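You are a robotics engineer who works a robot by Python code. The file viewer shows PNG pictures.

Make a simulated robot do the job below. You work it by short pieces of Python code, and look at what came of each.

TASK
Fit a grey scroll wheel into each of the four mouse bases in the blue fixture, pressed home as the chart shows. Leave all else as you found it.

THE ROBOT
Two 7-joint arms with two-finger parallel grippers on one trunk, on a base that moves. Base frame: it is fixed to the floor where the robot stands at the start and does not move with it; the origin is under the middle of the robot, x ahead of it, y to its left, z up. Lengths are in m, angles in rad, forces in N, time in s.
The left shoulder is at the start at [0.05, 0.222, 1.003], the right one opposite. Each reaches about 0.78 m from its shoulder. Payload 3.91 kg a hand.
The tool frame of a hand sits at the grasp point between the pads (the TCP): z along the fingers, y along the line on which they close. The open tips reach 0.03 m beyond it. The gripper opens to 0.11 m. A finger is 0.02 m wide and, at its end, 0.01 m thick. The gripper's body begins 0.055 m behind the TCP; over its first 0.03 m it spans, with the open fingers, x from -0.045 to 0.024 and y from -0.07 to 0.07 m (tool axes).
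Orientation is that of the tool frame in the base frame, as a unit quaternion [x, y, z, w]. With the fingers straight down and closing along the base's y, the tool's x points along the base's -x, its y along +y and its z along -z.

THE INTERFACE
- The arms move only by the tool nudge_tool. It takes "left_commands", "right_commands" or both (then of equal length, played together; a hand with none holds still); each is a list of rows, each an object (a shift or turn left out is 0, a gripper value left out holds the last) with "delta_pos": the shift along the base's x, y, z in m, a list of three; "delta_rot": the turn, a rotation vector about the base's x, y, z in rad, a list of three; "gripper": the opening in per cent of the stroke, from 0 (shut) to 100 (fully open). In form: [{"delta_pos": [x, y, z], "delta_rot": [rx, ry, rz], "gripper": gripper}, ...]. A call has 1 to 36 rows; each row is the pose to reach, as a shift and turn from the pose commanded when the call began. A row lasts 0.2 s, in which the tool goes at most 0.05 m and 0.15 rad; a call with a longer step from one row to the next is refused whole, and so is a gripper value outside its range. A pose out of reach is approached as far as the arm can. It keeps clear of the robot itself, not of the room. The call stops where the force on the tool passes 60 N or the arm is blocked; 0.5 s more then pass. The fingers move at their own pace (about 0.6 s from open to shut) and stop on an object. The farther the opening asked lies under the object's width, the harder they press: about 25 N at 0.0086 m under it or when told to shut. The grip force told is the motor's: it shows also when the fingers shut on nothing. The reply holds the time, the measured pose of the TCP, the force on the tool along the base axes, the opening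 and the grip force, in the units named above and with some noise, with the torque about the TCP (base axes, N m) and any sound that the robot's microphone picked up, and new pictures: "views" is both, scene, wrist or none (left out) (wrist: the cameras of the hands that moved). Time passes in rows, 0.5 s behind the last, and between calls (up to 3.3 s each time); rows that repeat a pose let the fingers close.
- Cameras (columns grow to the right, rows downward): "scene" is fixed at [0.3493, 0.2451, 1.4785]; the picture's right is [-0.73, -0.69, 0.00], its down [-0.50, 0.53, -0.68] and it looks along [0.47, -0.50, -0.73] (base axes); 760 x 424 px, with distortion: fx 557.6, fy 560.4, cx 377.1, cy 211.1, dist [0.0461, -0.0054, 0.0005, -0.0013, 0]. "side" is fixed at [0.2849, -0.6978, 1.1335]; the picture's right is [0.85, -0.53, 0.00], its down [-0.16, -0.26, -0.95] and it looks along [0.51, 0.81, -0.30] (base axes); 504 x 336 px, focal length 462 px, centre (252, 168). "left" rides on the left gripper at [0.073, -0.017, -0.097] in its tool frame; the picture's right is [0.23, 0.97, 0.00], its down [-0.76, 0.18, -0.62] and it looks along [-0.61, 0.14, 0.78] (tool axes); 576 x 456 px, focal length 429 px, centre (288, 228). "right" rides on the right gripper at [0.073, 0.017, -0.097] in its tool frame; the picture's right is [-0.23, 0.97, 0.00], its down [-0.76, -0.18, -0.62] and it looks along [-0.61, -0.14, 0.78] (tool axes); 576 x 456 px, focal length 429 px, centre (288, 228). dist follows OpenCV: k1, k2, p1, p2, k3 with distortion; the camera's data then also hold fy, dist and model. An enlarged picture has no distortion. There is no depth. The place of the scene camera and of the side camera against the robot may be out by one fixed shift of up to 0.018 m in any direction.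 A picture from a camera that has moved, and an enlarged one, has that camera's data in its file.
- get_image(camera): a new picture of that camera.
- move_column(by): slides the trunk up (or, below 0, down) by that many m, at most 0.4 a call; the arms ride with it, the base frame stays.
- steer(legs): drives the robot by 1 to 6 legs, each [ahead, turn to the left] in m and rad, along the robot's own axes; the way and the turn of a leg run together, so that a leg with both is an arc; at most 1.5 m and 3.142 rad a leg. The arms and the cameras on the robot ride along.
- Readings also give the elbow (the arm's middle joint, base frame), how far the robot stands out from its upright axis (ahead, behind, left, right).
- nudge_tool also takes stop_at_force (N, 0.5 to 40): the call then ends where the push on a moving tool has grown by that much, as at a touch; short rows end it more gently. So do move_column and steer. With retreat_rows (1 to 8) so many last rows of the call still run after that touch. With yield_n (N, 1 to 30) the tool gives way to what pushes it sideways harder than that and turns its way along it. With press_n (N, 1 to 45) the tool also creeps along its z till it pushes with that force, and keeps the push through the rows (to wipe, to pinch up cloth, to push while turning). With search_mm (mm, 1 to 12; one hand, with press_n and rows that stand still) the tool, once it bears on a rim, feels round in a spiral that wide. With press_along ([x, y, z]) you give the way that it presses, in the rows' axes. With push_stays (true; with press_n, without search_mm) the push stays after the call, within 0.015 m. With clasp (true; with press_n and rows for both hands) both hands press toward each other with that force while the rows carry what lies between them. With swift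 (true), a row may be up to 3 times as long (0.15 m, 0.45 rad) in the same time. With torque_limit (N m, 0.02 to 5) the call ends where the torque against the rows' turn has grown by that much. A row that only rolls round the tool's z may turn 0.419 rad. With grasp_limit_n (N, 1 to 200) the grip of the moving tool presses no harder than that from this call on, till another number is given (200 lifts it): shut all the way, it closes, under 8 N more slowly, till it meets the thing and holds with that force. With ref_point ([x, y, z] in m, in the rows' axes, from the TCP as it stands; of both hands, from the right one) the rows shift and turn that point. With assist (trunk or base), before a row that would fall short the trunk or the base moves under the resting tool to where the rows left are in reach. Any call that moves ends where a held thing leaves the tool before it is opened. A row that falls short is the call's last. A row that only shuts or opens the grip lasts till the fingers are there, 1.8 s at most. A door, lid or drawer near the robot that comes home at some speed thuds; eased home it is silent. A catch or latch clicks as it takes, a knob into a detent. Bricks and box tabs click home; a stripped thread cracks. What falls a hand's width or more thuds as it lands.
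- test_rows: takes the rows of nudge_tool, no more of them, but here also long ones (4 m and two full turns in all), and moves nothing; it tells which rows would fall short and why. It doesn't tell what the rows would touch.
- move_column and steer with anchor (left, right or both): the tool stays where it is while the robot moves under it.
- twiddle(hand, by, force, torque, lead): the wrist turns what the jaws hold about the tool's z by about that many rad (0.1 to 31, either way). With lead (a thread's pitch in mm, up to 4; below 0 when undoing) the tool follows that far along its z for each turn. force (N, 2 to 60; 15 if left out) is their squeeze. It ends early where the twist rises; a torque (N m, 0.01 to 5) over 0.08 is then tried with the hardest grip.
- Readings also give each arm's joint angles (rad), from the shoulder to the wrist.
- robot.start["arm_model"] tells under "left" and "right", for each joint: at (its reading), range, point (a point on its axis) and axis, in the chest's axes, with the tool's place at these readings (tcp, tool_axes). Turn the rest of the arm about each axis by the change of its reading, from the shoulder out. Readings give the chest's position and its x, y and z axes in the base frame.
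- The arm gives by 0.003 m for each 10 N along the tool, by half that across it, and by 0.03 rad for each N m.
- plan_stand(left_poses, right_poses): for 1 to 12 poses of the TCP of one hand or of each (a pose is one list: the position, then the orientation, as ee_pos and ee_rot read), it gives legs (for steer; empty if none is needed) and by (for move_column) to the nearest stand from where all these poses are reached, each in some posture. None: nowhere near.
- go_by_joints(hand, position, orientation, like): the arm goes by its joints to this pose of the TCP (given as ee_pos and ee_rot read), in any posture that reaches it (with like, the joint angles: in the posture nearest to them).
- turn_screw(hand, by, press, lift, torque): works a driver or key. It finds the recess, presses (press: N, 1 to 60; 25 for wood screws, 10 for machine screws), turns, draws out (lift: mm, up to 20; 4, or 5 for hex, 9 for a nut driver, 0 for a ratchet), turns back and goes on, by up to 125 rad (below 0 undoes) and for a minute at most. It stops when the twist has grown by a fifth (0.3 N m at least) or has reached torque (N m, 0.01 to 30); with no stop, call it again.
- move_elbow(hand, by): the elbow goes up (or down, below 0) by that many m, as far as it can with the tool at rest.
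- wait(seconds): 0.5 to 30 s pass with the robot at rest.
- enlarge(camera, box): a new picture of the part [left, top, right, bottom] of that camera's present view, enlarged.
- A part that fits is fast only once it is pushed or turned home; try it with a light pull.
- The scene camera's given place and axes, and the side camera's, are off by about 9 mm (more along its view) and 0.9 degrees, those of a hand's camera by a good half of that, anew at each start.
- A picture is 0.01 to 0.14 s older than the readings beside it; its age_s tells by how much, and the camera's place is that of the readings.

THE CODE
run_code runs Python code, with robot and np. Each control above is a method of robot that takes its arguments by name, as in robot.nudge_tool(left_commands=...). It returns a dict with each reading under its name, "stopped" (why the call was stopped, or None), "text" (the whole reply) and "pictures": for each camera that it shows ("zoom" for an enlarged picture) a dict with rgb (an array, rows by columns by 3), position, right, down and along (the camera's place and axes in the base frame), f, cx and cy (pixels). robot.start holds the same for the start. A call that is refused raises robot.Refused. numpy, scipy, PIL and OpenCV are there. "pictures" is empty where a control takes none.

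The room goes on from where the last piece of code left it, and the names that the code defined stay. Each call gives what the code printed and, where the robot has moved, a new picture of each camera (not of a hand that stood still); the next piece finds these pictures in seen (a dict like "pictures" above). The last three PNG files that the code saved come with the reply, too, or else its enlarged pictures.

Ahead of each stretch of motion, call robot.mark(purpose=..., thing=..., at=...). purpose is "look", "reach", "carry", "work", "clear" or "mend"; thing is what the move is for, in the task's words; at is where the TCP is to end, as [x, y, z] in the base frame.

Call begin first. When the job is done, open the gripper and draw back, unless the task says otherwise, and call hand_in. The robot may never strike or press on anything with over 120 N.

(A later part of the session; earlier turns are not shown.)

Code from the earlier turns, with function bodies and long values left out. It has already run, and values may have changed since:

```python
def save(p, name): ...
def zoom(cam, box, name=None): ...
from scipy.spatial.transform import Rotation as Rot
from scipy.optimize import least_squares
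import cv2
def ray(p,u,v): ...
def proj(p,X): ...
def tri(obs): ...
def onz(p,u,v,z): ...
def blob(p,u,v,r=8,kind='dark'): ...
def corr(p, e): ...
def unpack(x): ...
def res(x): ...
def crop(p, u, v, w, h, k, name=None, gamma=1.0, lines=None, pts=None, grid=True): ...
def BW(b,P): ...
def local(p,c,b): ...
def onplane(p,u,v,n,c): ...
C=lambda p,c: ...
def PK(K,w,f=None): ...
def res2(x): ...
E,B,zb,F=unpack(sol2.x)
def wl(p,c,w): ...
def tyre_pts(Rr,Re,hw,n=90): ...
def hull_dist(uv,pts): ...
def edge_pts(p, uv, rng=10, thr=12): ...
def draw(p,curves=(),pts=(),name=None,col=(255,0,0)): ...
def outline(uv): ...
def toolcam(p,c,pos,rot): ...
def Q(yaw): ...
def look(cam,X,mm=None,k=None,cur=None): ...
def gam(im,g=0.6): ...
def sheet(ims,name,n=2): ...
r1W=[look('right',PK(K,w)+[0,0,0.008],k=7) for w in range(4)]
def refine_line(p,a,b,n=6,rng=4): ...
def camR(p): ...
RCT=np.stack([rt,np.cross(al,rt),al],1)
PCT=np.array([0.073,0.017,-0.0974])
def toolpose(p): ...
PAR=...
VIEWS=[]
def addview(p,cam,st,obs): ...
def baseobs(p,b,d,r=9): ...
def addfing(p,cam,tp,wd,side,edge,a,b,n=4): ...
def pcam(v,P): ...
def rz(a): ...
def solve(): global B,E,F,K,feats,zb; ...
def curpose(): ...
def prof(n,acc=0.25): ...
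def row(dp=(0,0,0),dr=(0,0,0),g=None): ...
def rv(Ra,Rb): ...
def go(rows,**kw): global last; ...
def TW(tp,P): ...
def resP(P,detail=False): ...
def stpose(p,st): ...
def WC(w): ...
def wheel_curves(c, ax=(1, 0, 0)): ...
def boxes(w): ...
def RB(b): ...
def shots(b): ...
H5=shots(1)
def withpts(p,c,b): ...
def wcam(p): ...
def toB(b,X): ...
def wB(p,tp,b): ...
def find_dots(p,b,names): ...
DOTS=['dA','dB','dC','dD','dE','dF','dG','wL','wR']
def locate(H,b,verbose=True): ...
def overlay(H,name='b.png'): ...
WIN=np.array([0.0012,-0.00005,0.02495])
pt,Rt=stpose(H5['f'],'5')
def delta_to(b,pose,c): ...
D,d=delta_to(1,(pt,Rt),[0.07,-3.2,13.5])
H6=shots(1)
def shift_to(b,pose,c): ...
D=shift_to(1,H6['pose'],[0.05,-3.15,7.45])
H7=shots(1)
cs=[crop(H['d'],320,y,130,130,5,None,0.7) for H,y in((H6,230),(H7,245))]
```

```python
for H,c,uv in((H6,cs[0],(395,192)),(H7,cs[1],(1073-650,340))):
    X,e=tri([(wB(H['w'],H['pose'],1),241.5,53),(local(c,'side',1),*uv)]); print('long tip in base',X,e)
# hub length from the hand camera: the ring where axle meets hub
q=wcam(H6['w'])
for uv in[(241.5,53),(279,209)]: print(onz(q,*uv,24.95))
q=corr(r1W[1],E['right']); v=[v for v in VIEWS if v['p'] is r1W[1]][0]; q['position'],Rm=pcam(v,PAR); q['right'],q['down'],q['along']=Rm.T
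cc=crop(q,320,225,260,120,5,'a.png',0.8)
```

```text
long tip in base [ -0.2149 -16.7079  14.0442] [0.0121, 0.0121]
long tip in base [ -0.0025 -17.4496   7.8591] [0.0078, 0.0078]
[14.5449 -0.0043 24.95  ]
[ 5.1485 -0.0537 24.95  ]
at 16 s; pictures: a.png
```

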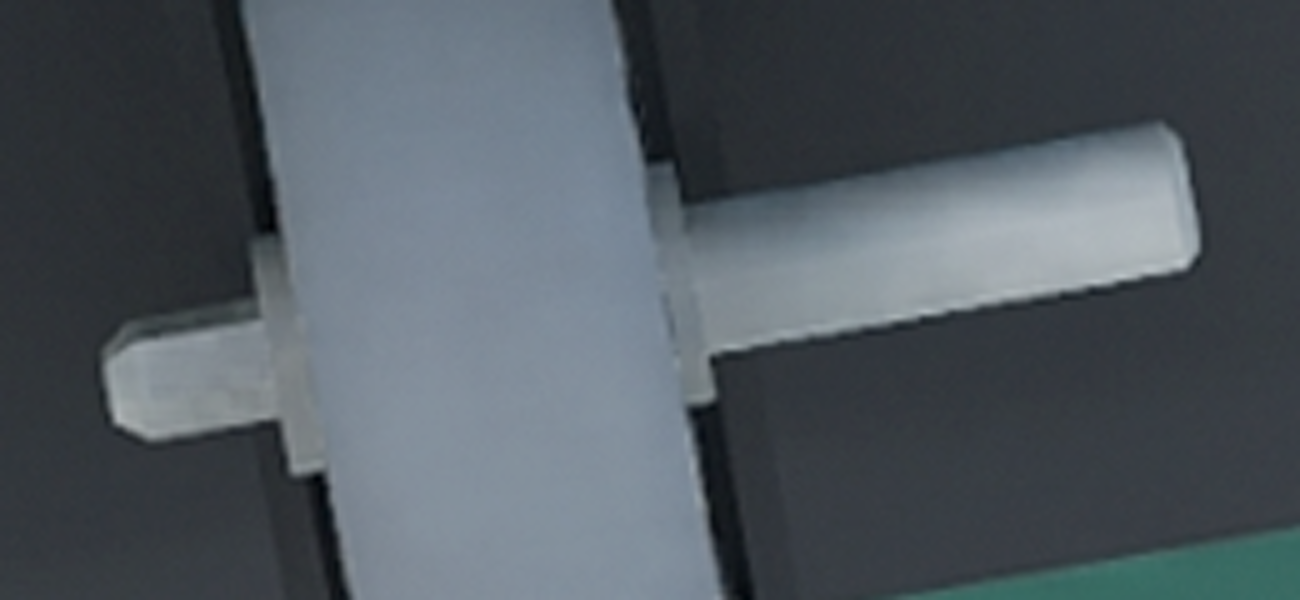

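```python
def LB(b,v): return rz(B[b,2])@np.array(v,float)/1000
robot.mark(purpose='work',thing='grey scroll wheel',at=[float(v) for v in BW(1,[0.1,0.9,7.4])-RB(1)@WIN])
go([row(LB(1,v)) for v in([0.05,0.8,-0.3],[0.05,1.5,-0.35],[0.05,2.2,-0.35],[0.05,2.9,-0.35])],stop_at_force=6)
H8=shots(1); locate(H8,1); overlay(H8)
cs.append(crop(H8['d'],320,245,130,130,5,'a.png',0.7))
```

```text
clock: 17.4
right_ee_pos: [0.5819, -0.0799, 0.8573]
right_ee_rot: [0.756, -0.654, -0.017, 0.018]
right_ft_force: [0.1, -1.5, -0.3]
right_wrist_torque: [-0.02, 0.04, 0.04]
right_gripper_width: 0.0219
right_gripper_force: 25.0
right_joint angles: [1.587, 0.766, -1.443, 1.983, 1.684, -1.709, -0.342]
right_elbow: [0.5147, -0.3542, 1.0068]
right joints allow a turn about the tool's z of: [3.316, -2.618]
chest position: [0.1773, 0.0129, 1.0037]
stopped None | cam-derived [580.7062 -80.5111 858.2815]
[(1, 'dA'), (1, 'wL'), (1, 'dA'), (1, 'dB'), (1, 'dC'), (1, 'dG'), (1, 'wR')] res [-0.8 -0.   0.  -1.4 -0.4 -0.1  0.4  0.2  0.6  0.6 -0.2  0.9  0.4 -0.2  0.4 -0.7 -0.9 -0.4  0.3 -1.4]
wheel centre in base [ 0.1223 -0.4091  7.0331] rot err [-0.0033  0.0039  0.0055]
at 17 s; pictures: scene, right, side, b.png, a.png
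```

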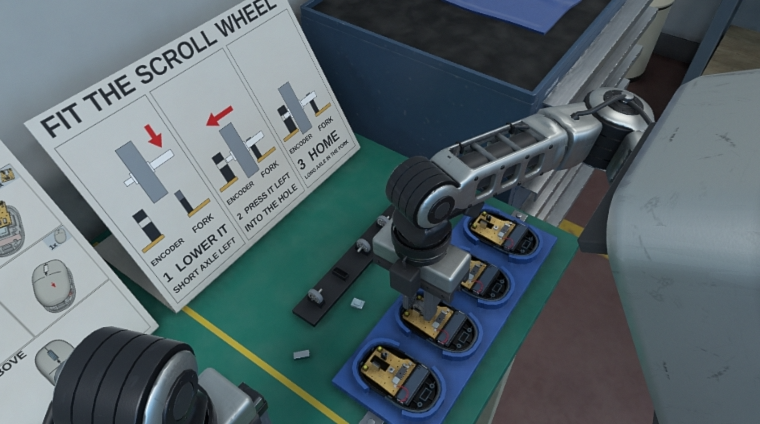

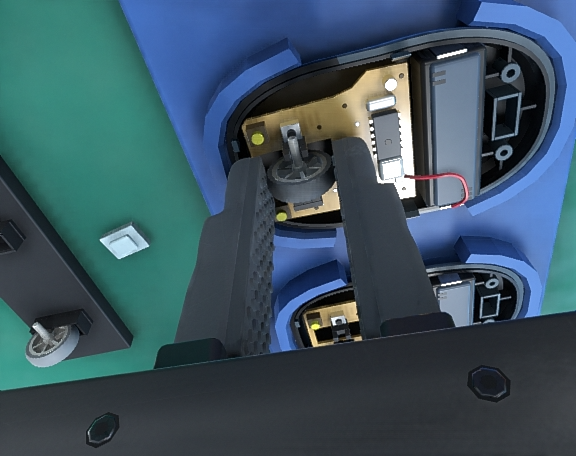

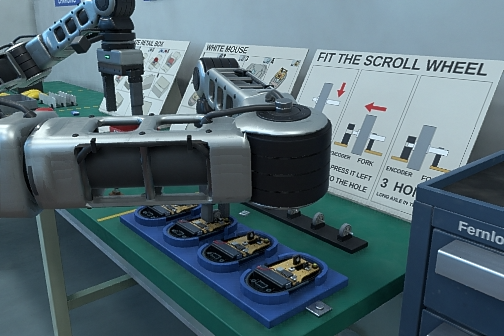

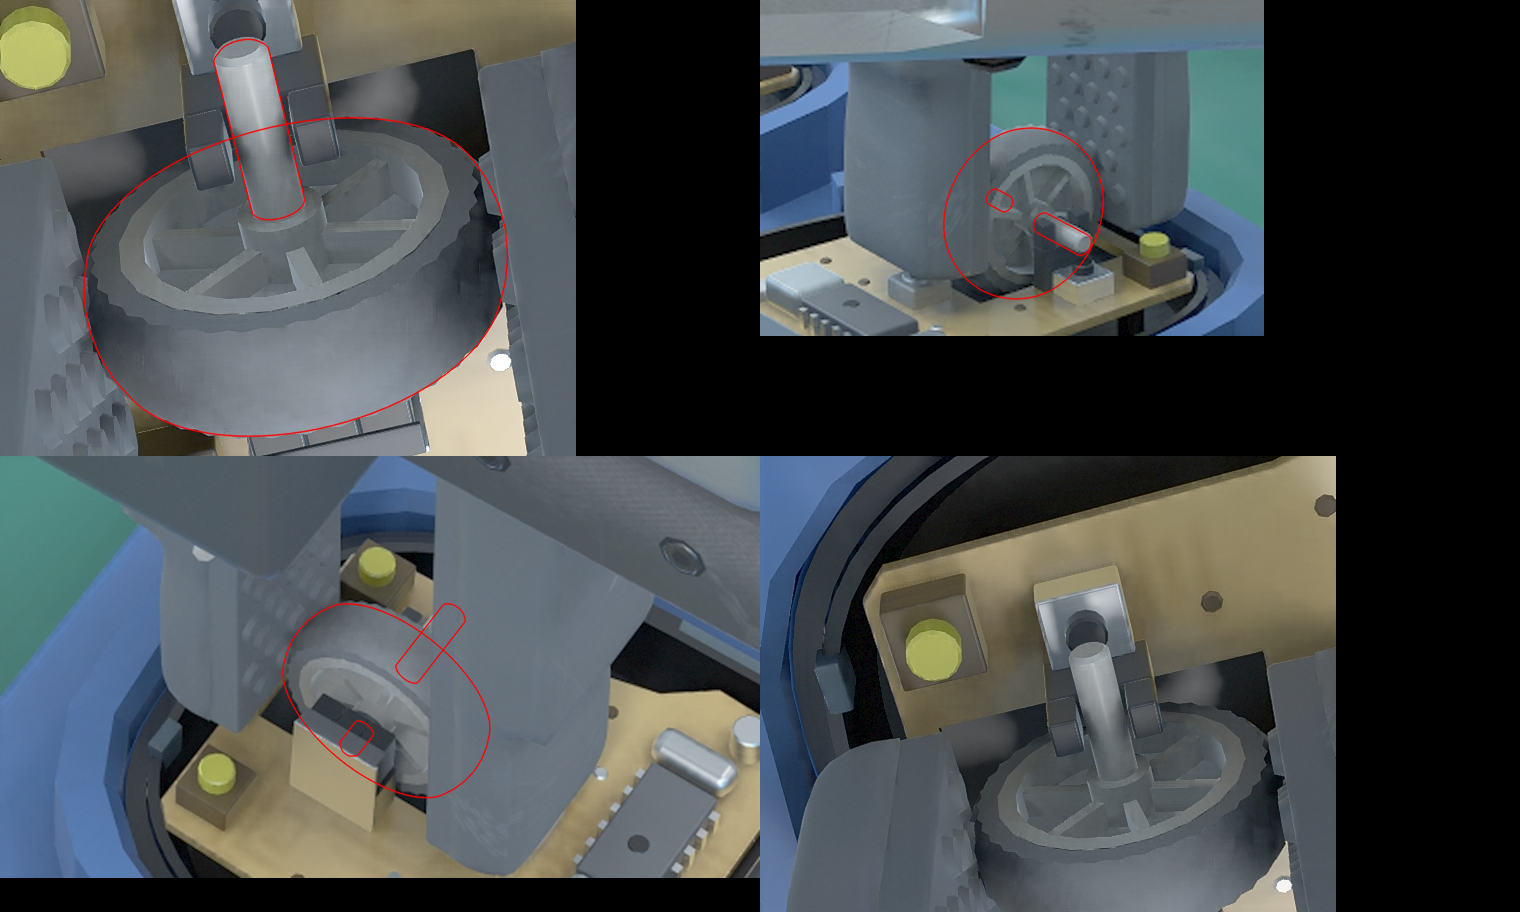

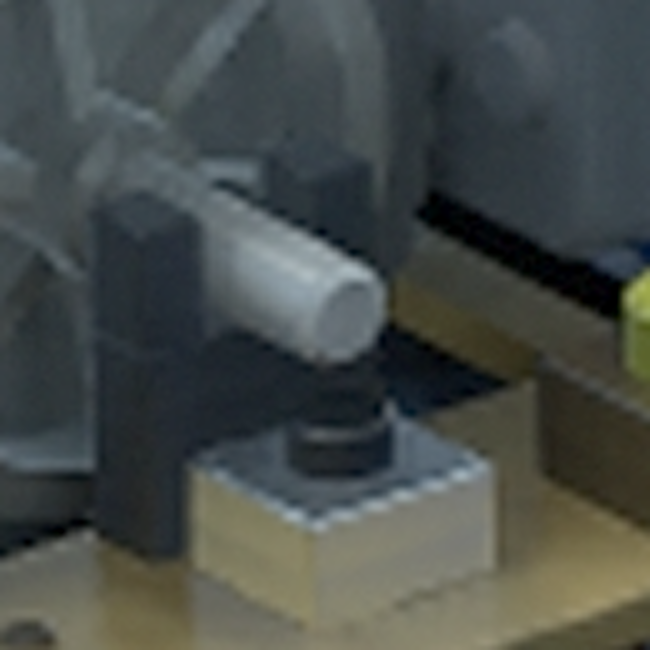

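```python
print(tri([(wB(H8['w'],H8['pose'],1),241.5,53),(local(cs[-1],'side',1),345,315)]))
go([row(LB(1,[0,y,0])) for y in np.arange(0.5,3.6,0.5)],stop_at_force=12)
H9=shots(1); locate(H9,1); overlay(H9)
cs.append(crop(H9['d'],320,245,130,130,5,'a.png',0.7))
```

```text
(array([ -0.0034, -13.975 ,   7.3972]), [0.0256, 0.0256])
clock: 18.9
right_ee_pos: [0.5801, -0.0797, 0.8564]
right_ee_rot: [0.756, -0.654, -0.014, 0.02]
right_ft_force: [-0.9, -7.2, 1.0]
right_wrist_torque: [-0.23, 0.0, -0.01]
right_gripper_width: 0.0219
right_gripper_force: 24.6
right_joint angles: [1.59, 0.757, -1.443, 1.981, 1.684, -1.716, -0.335]
right_elbow: [0.5138, -0.3548, 1.0123]
right joints allow a turn about the tool's z of: [3.316, -2.618]
chest position: [0.1772, 0.0126, 1.0036]
stopped None | cam-derived [580.9278 -79.497  857.6198]
[(1, 'dA'), (1, 'dB'), (1, 'wL'), (1, 'dA'), (1, 'dB'), (1, 'dC'), (1, 'dG'), (1, 'wL'), (1, 'wR')] res [ 0.1 -1.6 -0.  -0.1  0.   0.3  0.2 -1.1  0.3 -0.3 -0.8  2.2 -0.   5.1  0.   0.3  0.  -0.1  0.1 -1.2 -0.   0.4  0.4 -2.6]
wheel centre in base [-0.0176 -0.1885  7.7329] rot err [0.0046 0.004  0.0098]
at 19 s; pictures: scene, side, b.png, a.png
```

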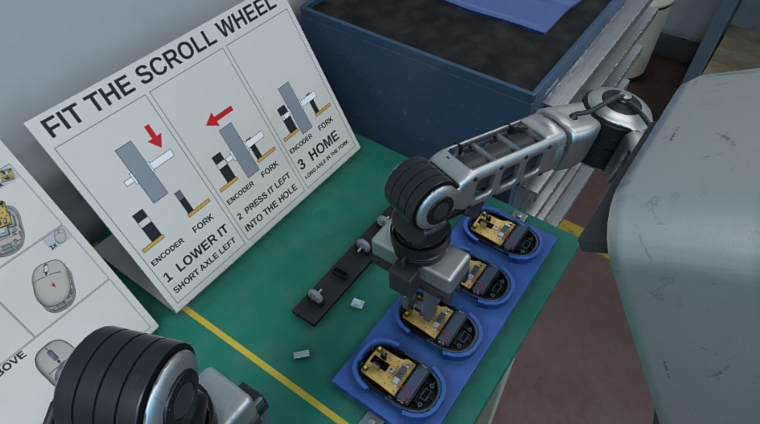

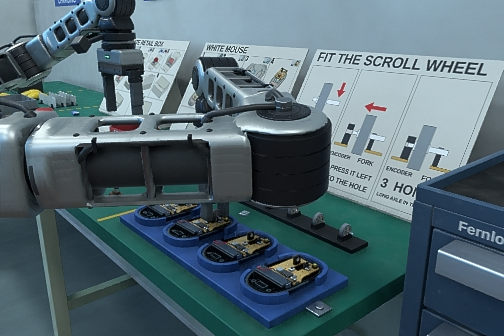

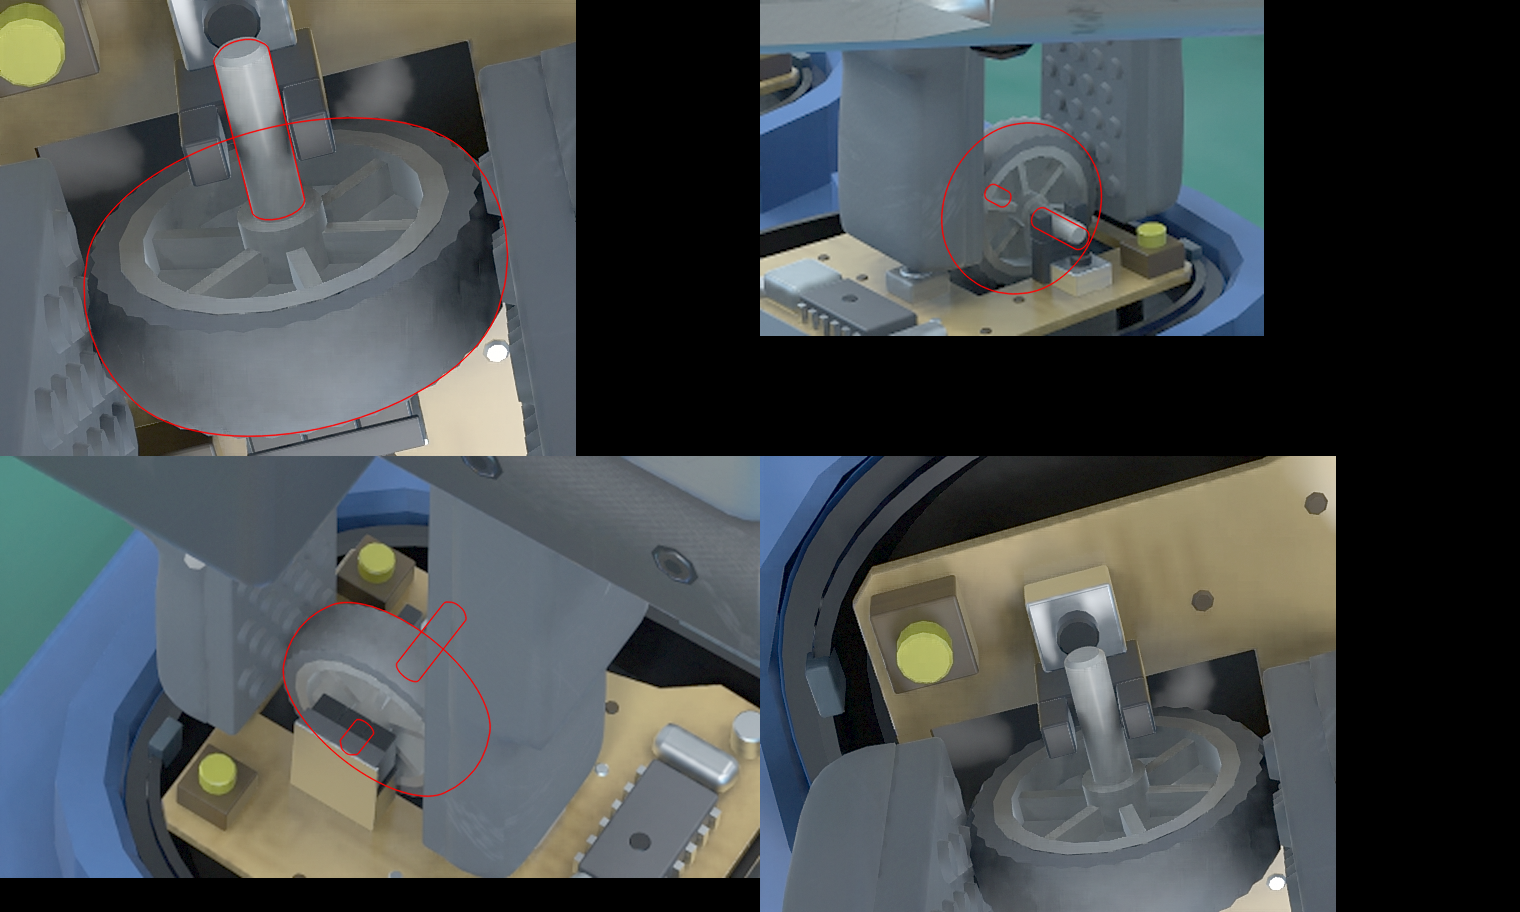

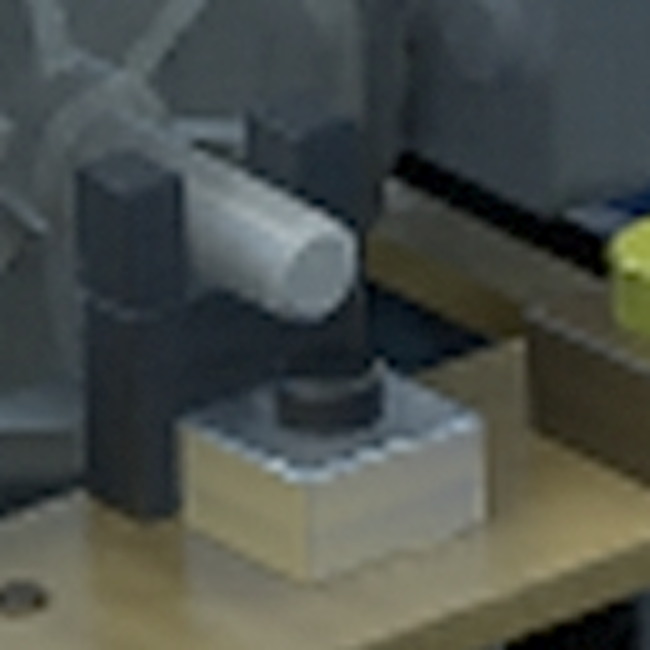

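```python
ch3=zoom('side',[385,118,460,175]); cc=crop(ch3,252,168,504,336,2,'a.png')
def axle_in(H):
    # wheel centre along the axle, from the fork's top corners seen by the hand camera (axle resting in the fork)
    return None
sheet([crop(H['w'],280,150,200,240,3,None,0.6)['rgb'] for H in(H7,H8,H9)],'b.png',3)
sheet([crop(H['s'],350,260,200,200,3,None,0.6)['rgb'] for H in(H7,H8,H9)],'c.png',3)
```

```text
at 19 s; pictures: a.png, b.png, c.png
```

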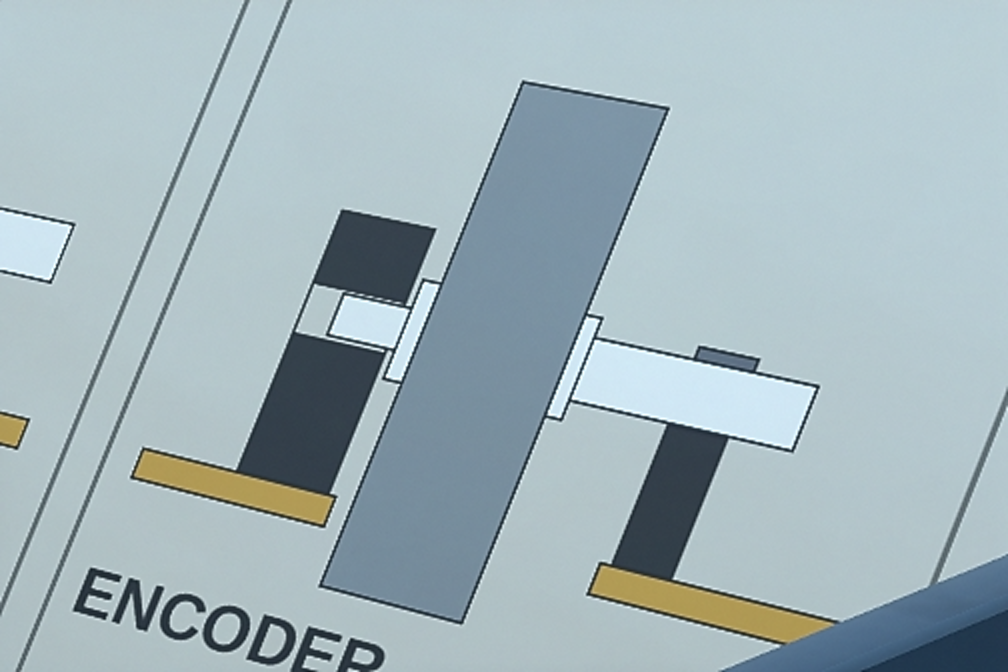

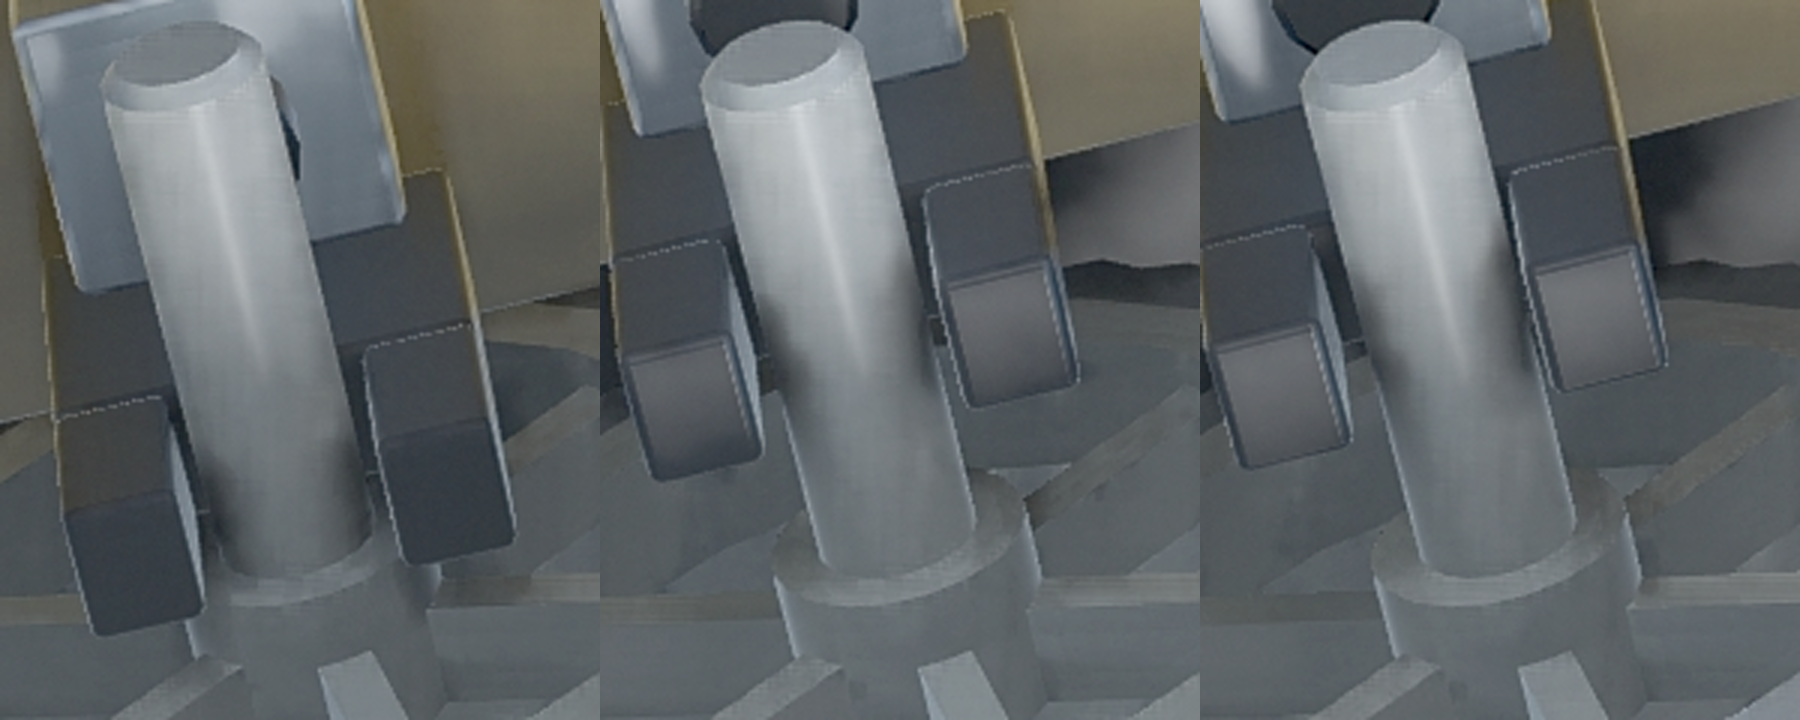

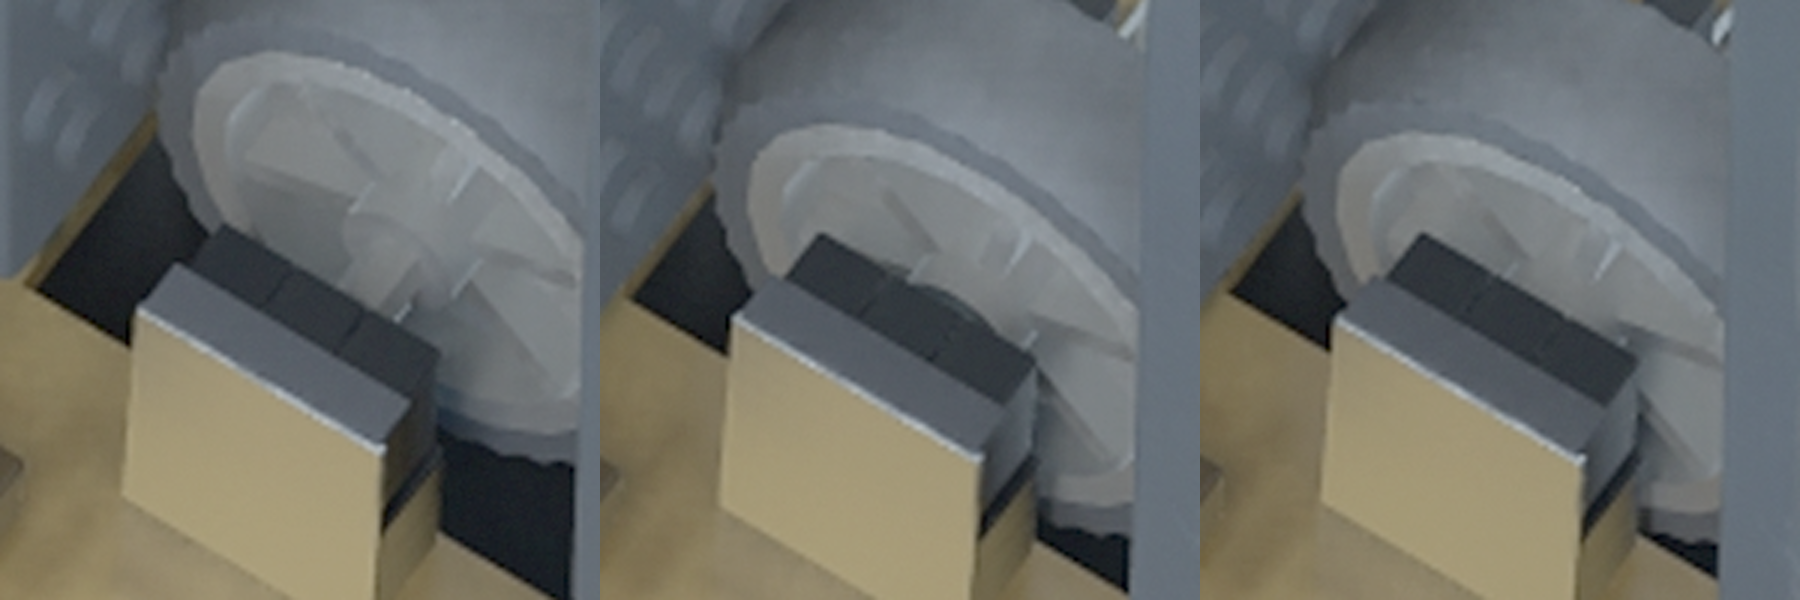

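```python
Hm=cv2.getPerspectiveTransform(np.float32([(523,82),(669,107),(463,623),(320,585)]),np.float32([(3.25,11.5),(-3.25,11.5),(-3.25,-11.5),(3.25,-11.5)]))
for n,uv in dict(encTopR=(436,228),encTopL=(342,209),holeBotR=(385,352),shortTipT=(343,293),shortTipB=(327,335),hubL=(423,280),hubR=(602,318),forkTL=(700,347),forkTR=(759,359),forkBL=(612,566),longT=(819,385),longB=(794,451),pcbL=(336,497),pcbR=(600,563)).items():
    print(n,cv2.perspectiveTransform(np.float32([[uv]]),Hm).ravel())
for H,uvs in((H7,[(203,613),(408,567)]),(H8,[(163,457),(370,409)]),(H9,[(152,443),(361,393)])):
    q=wcam(crop(H['w'],280,150,200,240,3))
    for dz in(1.65,2.05):
        P=np.array([onz(q,*uv,24.95-dz) for uv in uvs]); print(dz,'centre y',-7.87+(P[:,0].mean()-1.15),'fork mid',P[:,1].mean(),end=' | ')
    print()
```

```text
encTopR [4.4485 4.52  ]
encTopL [8.8795 4.533 ]
holeBotR [ 4.4852 -1.1961]
shortTipT [7.3331 0.9196]
shortTipB [ 7.2869 -1.0212]
hubL [4.1053 2.1926]
hubR [-3.945   2.1637]
forkTL [-8.2772  1.817 ]
forkTR [-10.7335   1.8324]
forkBL [-8.2254 -7.7274]
longT [-13.386    1.3012]
longB [-13.4186  -1.5142]
pcbL [ 4.0757 -7.7227]
pcbR [-7.7142 -7.7272]
1.65 centre y -4.012321033289904 fork mid 0.035365517894422105 | 2.05 centre y -3.780149177377635 fork mid 0.0773551098826637 | 
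1.65 centre y -0.7794486512512409 fork mid 0.031880833814059706 | 2.05 centre y -0.5581502487278032 fork mid 0.07388214619996791 | 
1.65 centre y -0.4509089016736043 fork mid -0.07520731926672575 | 2.05 centre y -0.230715510802729 fork mid -0.03284582624161647 |
at 19 s; pictures: none, as the robot has not moved
```

```python
go([row(LB(1,v)) for v in([0,0.3,-0.7],[0,0.8,-1.3],[-0.1,1.6,-1.65],[-0.15,2.4,-1.95],[-0.2,3.2,-2.25],[-0.25,4.0,-2.55])],stop_at_force=11)
H10=shots(1); locate(H10,1); overlay(H10)
sheet([crop(H['w'],280,150,200,240,3,None,0.6)['rgb'] for H in(H9,H10)],'a.png',2)
```

```text
clock: 20.9
right_ee_pos: [0.5796, -0.0786, 0.8579]
right_ee_rot: [0.755, -0.655, -0.012, 0.022]
right_ft_force: [0.5, -2.9, -0.1]
right_wrist_torque: [-0.13, -0.03, 0.0]
right_gripper_width: 0.0219
right_gripper_force: 24.9
right_joint angles: [1.59, 0.754, -1.443, 1.979, 1.682, -1.721, -0.328]
right_elbow: [0.5124, -0.3538, 1.0113]
right joints allow a turn about the tool's z of: [3.316, -2.618]
chest position: [0.1774, 0.013, 1.0036]
stopped in row 6 (right hand): the force on the tool changed by as much as was asked; the commanded pose now lies on the row's line, as far along as the tool got
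stopped stopped in row 6 (right hand): the force on the tool changed by as much as was asked; the commanded pose now lies on the row's line, as far along as the tool got | cam-derived [580.1688 -78.716  857.2353]
[(1, 'dA'), (1, 'wL'), (1, 'dA'), (1, 'dB'), (1, 'dC'), (1, 'dG'), (1, 'wL'), (1, 'wR')] res [ 0.6 -1.3  0.   1.3  0.4 -0.9  0.3 -0.6 -2.3  0.7 -1.1  3.6  0.2  0.7 -0.  -0.8  0.5 -1.3  0.1  0.8  0.1 -3.8]
wheel centre in base [0.0715 0.2986 7.6182] rot err [0.0091 0.0032 0.0129]
at 21 s; pictures: scene, side, b.png, a.png
```

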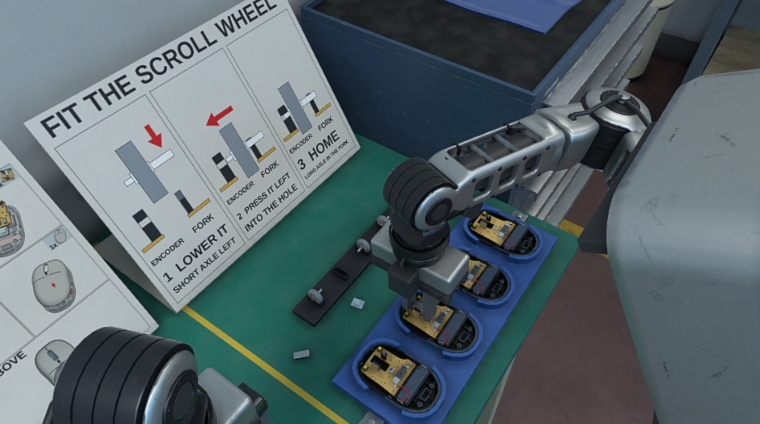

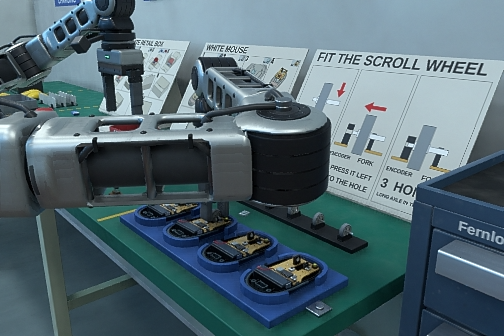

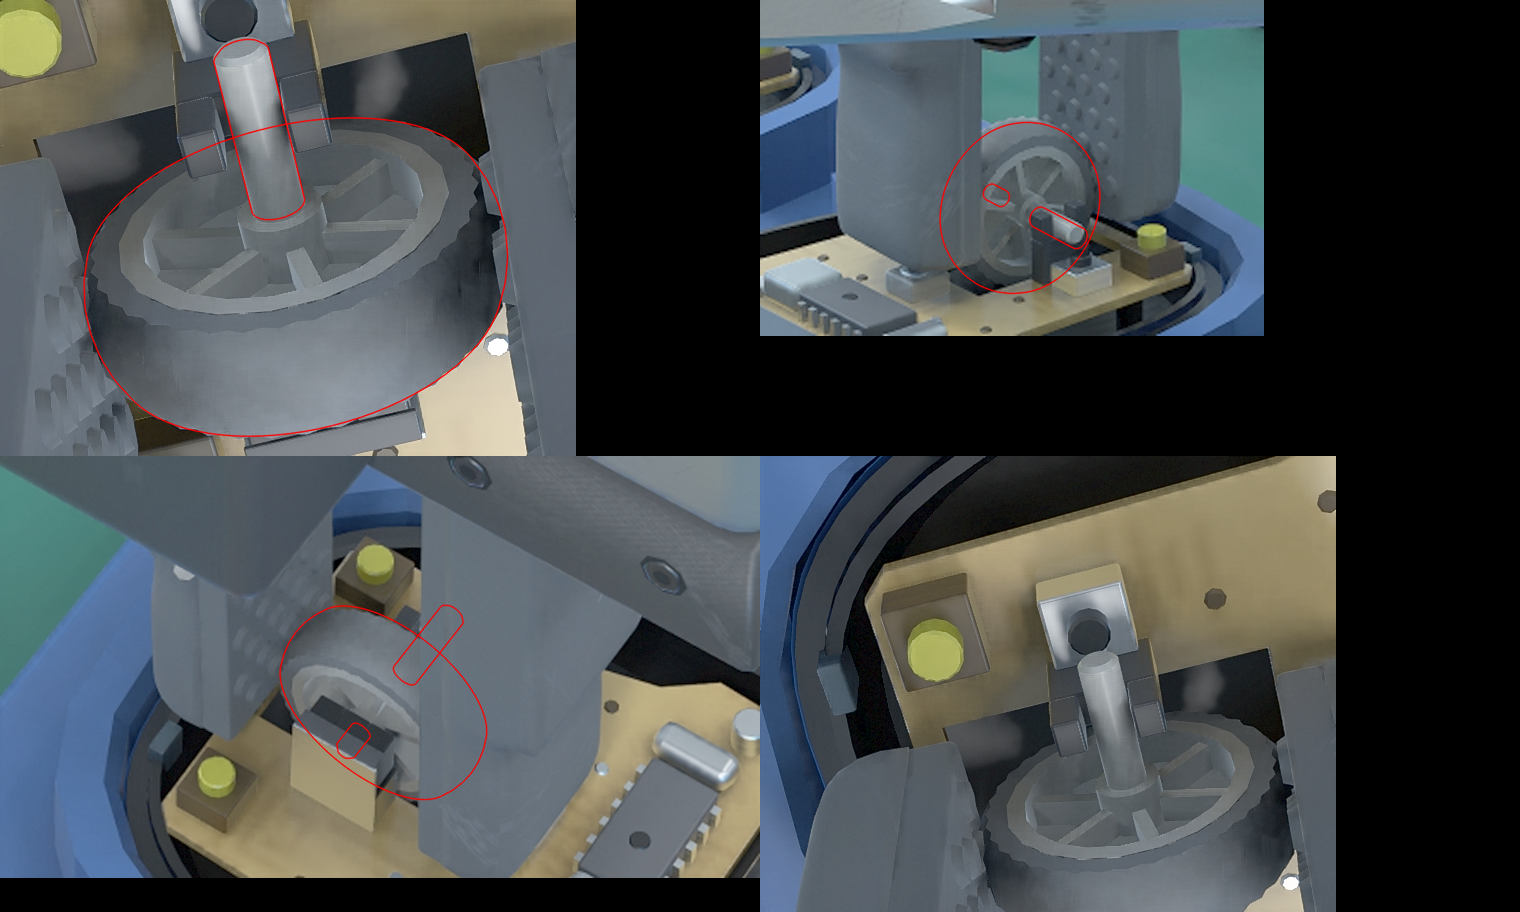

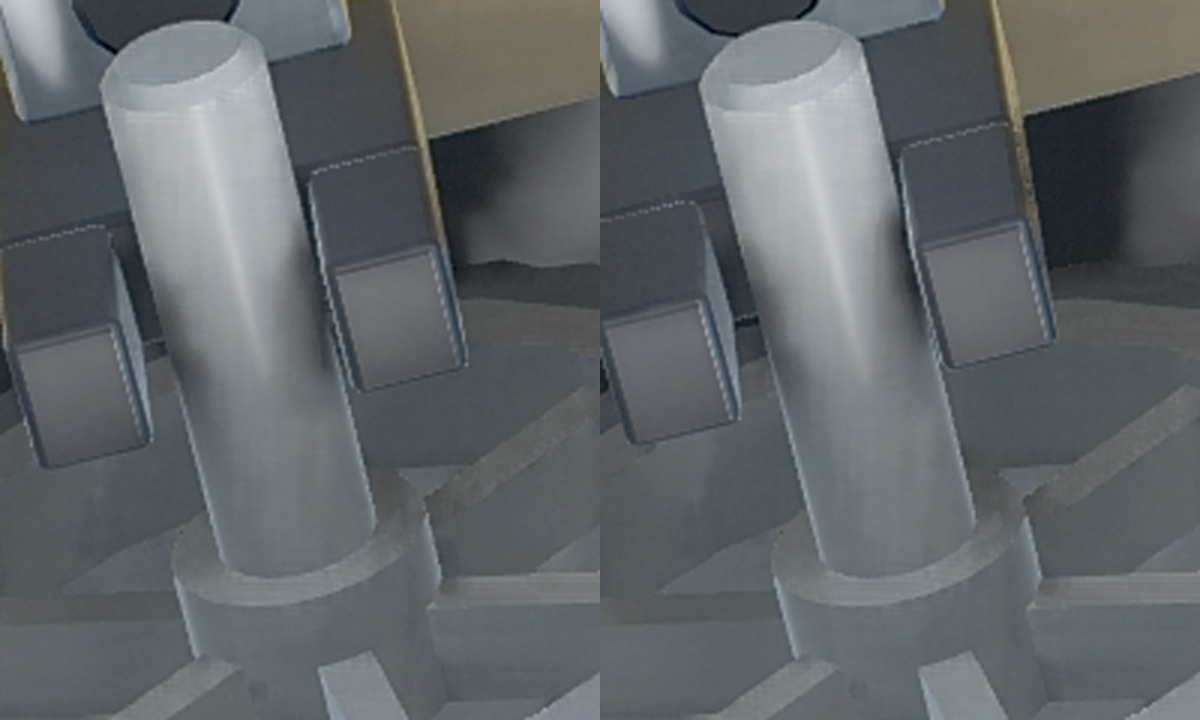

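```python
go([row(LB(1,v)) for v in([0,-0.3,-0.5],[0,-0.9,-0.9],[0,-1.6,-0.9],[0,-2.2,-0.9])],stop_at_force=6)
H11=shots(1); locate(H11,1); overlay(H11)
sheet([crop(H['w'],280,150,200,240,3,None,0.6)['rgb'] for H in(H10,H11)]+[crop(H11['d'],320,245,130,130,5,None,0.7)['rgb']],'a.png',3)
```

```text
clock: 21.9
right_ee_pos: [0.581, -0.0797, 0.8568]
right_ee_rot: [0.757, -0.653, -0.018, 0.015]
right_ft_force: [2.0, -0.2, 4.0]
right_wrist_torque: [0.0, -0.02, -0.02]
right_gripper_width: 0.0219
right_gripper_force: 24.8
right_joint angles: [1.583, 0.768, -1.438, 1.986, 1.682, -1.705, -0.34]
right_elbow: [0.514, -0.3548, 1.0075]
right joints allow a turn about the tool's z of: [3.316, -2.618]
chest position: [0.1772, 0.0131, 1.0037]
stopped None | cam-derived [581.4217 -80.431  855.7206]
[(1, 'dA'), (1, 'dB'), (1, 'wL'), (1, 'dA'), (1, 'dB'), (1, 'dC'), (1, 'dG'), (1, 'wR')] res [ 0.1  0.3  0.7 -0.3 -0.5  0.4  0.2  0.1  0.7 -0.3 -0.7 -0.2 -2.5  0.8  0.3 -0.9 -0.4 -0.2  0.7  0.3 -0.1 -3.4]
wheel centre in base [0.1074 0.4827 6.9912] rot err [-0.0059  0.006   0.0085]
at 22 s; pictures: scene, side, b.png, a.png
```

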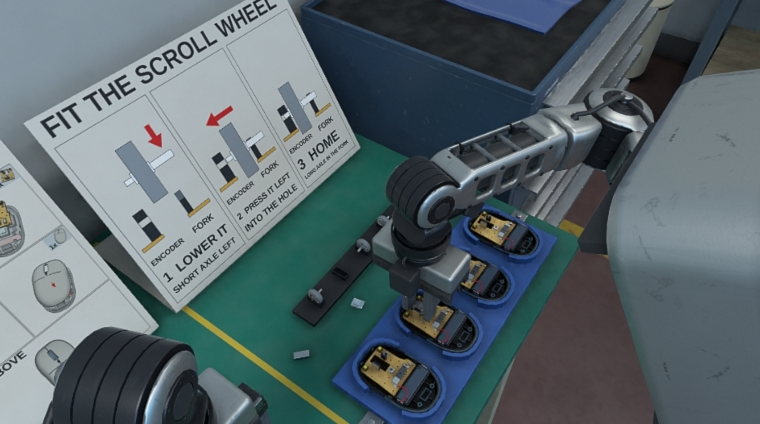

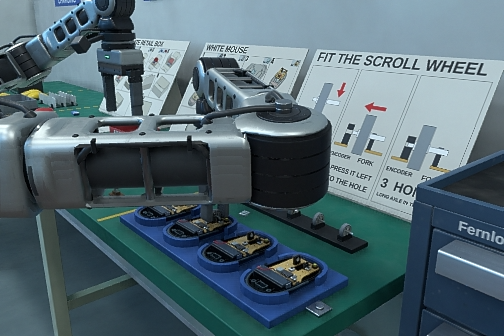

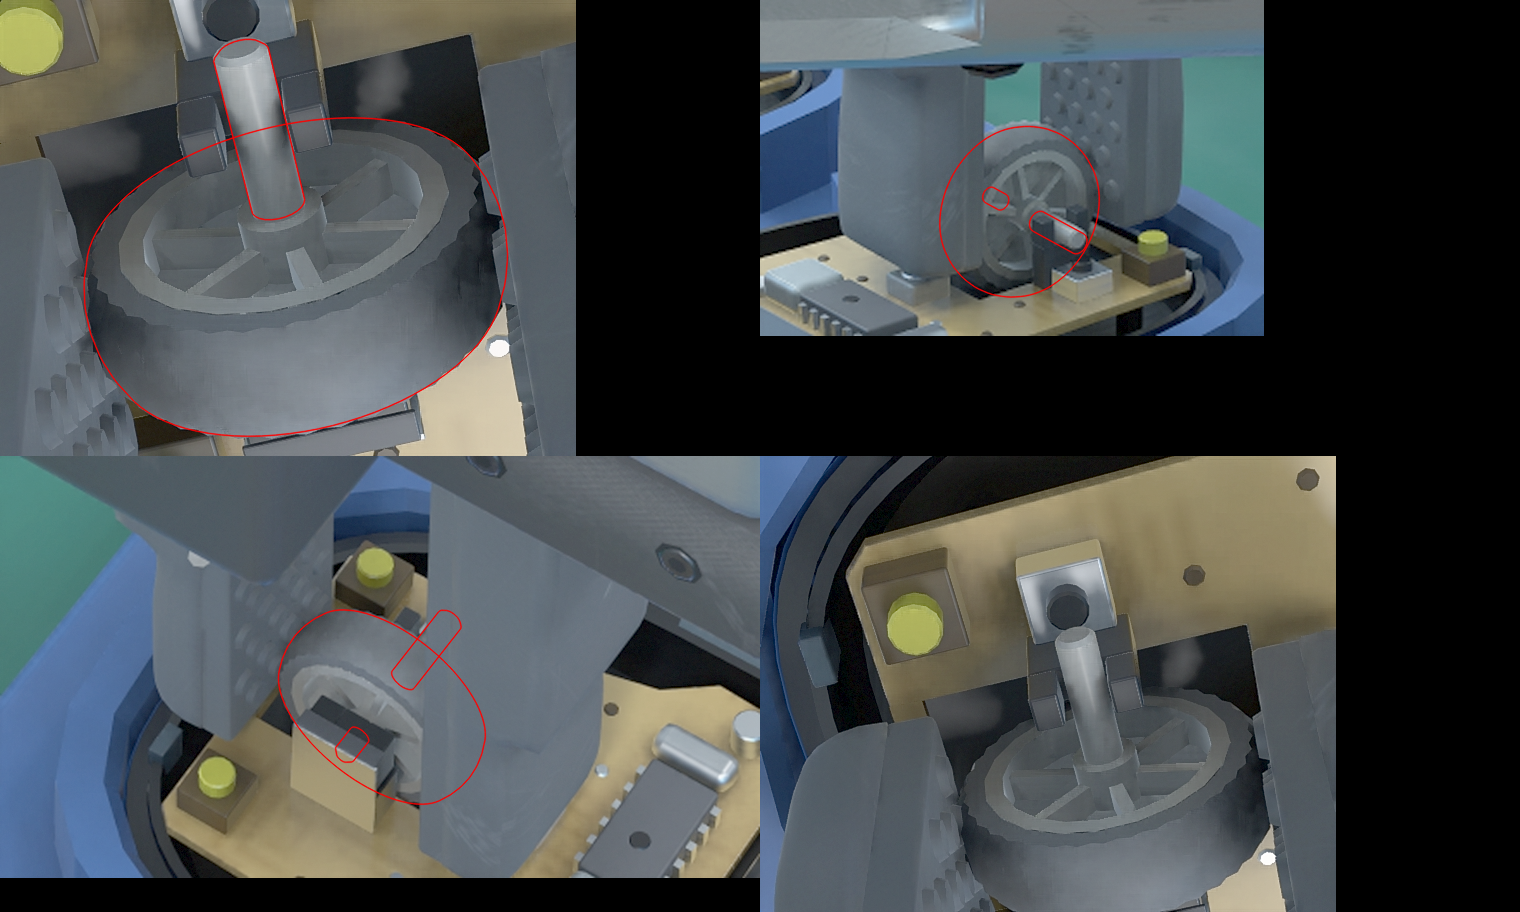

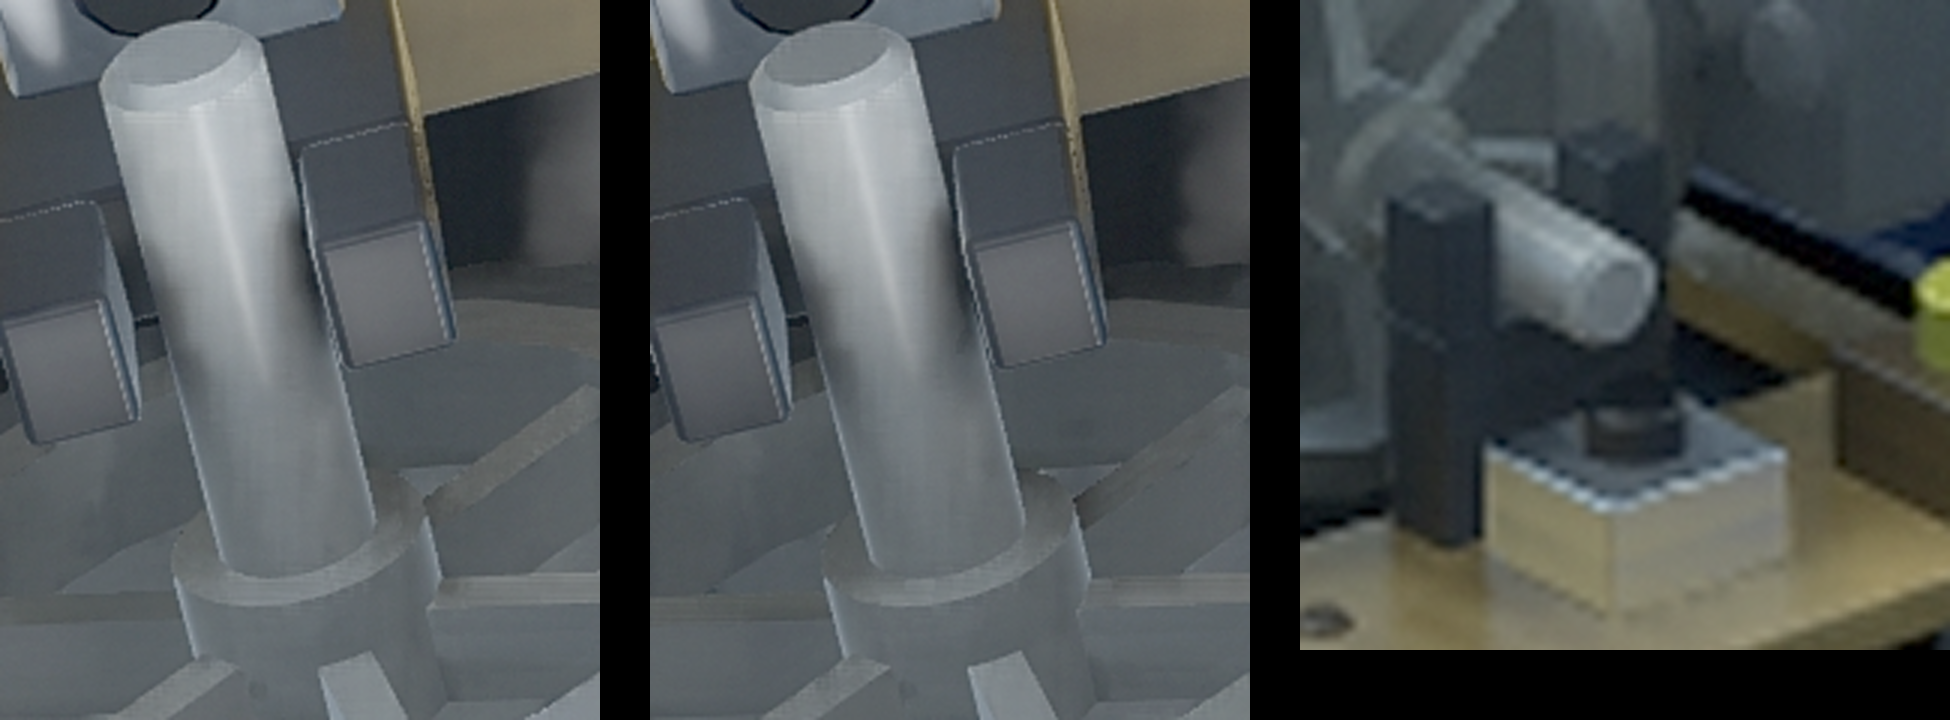

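```python
go([row(LB(1,v)) for v in([0.15,-0.6,0.15],[0.3,-1.2,0.3],[0.3,-1.6,0.3])],stop_at_force=5)
H12=shots(1); locate(H12,1); overlay(H12)
sheet([crop(H['w'],280,150,200,240,3,None,0.6)['rgb'] for H in(H11,H12)]+[crop(H12['d'],320,245,130,130,5,None,0.7)['rgb']],'a.png',3)
```

```text
clock: 23.4
right_ee_pos: [0.5806, -0.0815, 0.8579]
right_ee_rot: [0.756, -0.654, -0.019, 0.014]
right_ft_force: [0.2, 0.3, 0.2]
right_wrist_torque: [0.01, 0.0, -0.01]
right_gripper_width: 0.0219
right_gripper_force: 24.5
right_joint angles: [1.581, 0.771, -1.435, 1.984, 1.684, -1.703, -0.346]
right_elbow: [0.5139, -0.3604, 1.0092]
right joints allow a turn about the tool's z of: [3.316, -2.618]
chest position: [0.1773, 0.013, 1.0036]
stopped in row 3 (right hand): the force on the tool changed by as much as was asked; the commanded pose now lies on the row's line, as far along as the tool got
stopped stopped in row 3 (right hand): the force on the tool changed by as much as was asked; the commanded pose now lies on the row's line, as far along as the tool got | cam-derived [581.1484 -81.3331 857.8529]
[(1, 'dA'), (1, 'dB'), (1, 'wL'), (1, 'dA'), (1, 'dB'), (1, 'dC'), (1, 'dG'), (1, 'wL'), (1, 'wR')] res [-0.3  1.1  0.6  0.2 -0.5  0.  -0.2  0.8  0.5  0.   0.1 -1.  -0.9 -1.   0.1 -0.2  0.5 -0.7  0.1  0.4 -0.8 -0.4 -0.6  0. ]
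wheel centre in base [0.1797 0.5322 6.6822] rot err [-0.012   0.0066  0.0012]
at 23 s; pictures: scene, side, b.png, a.png
```

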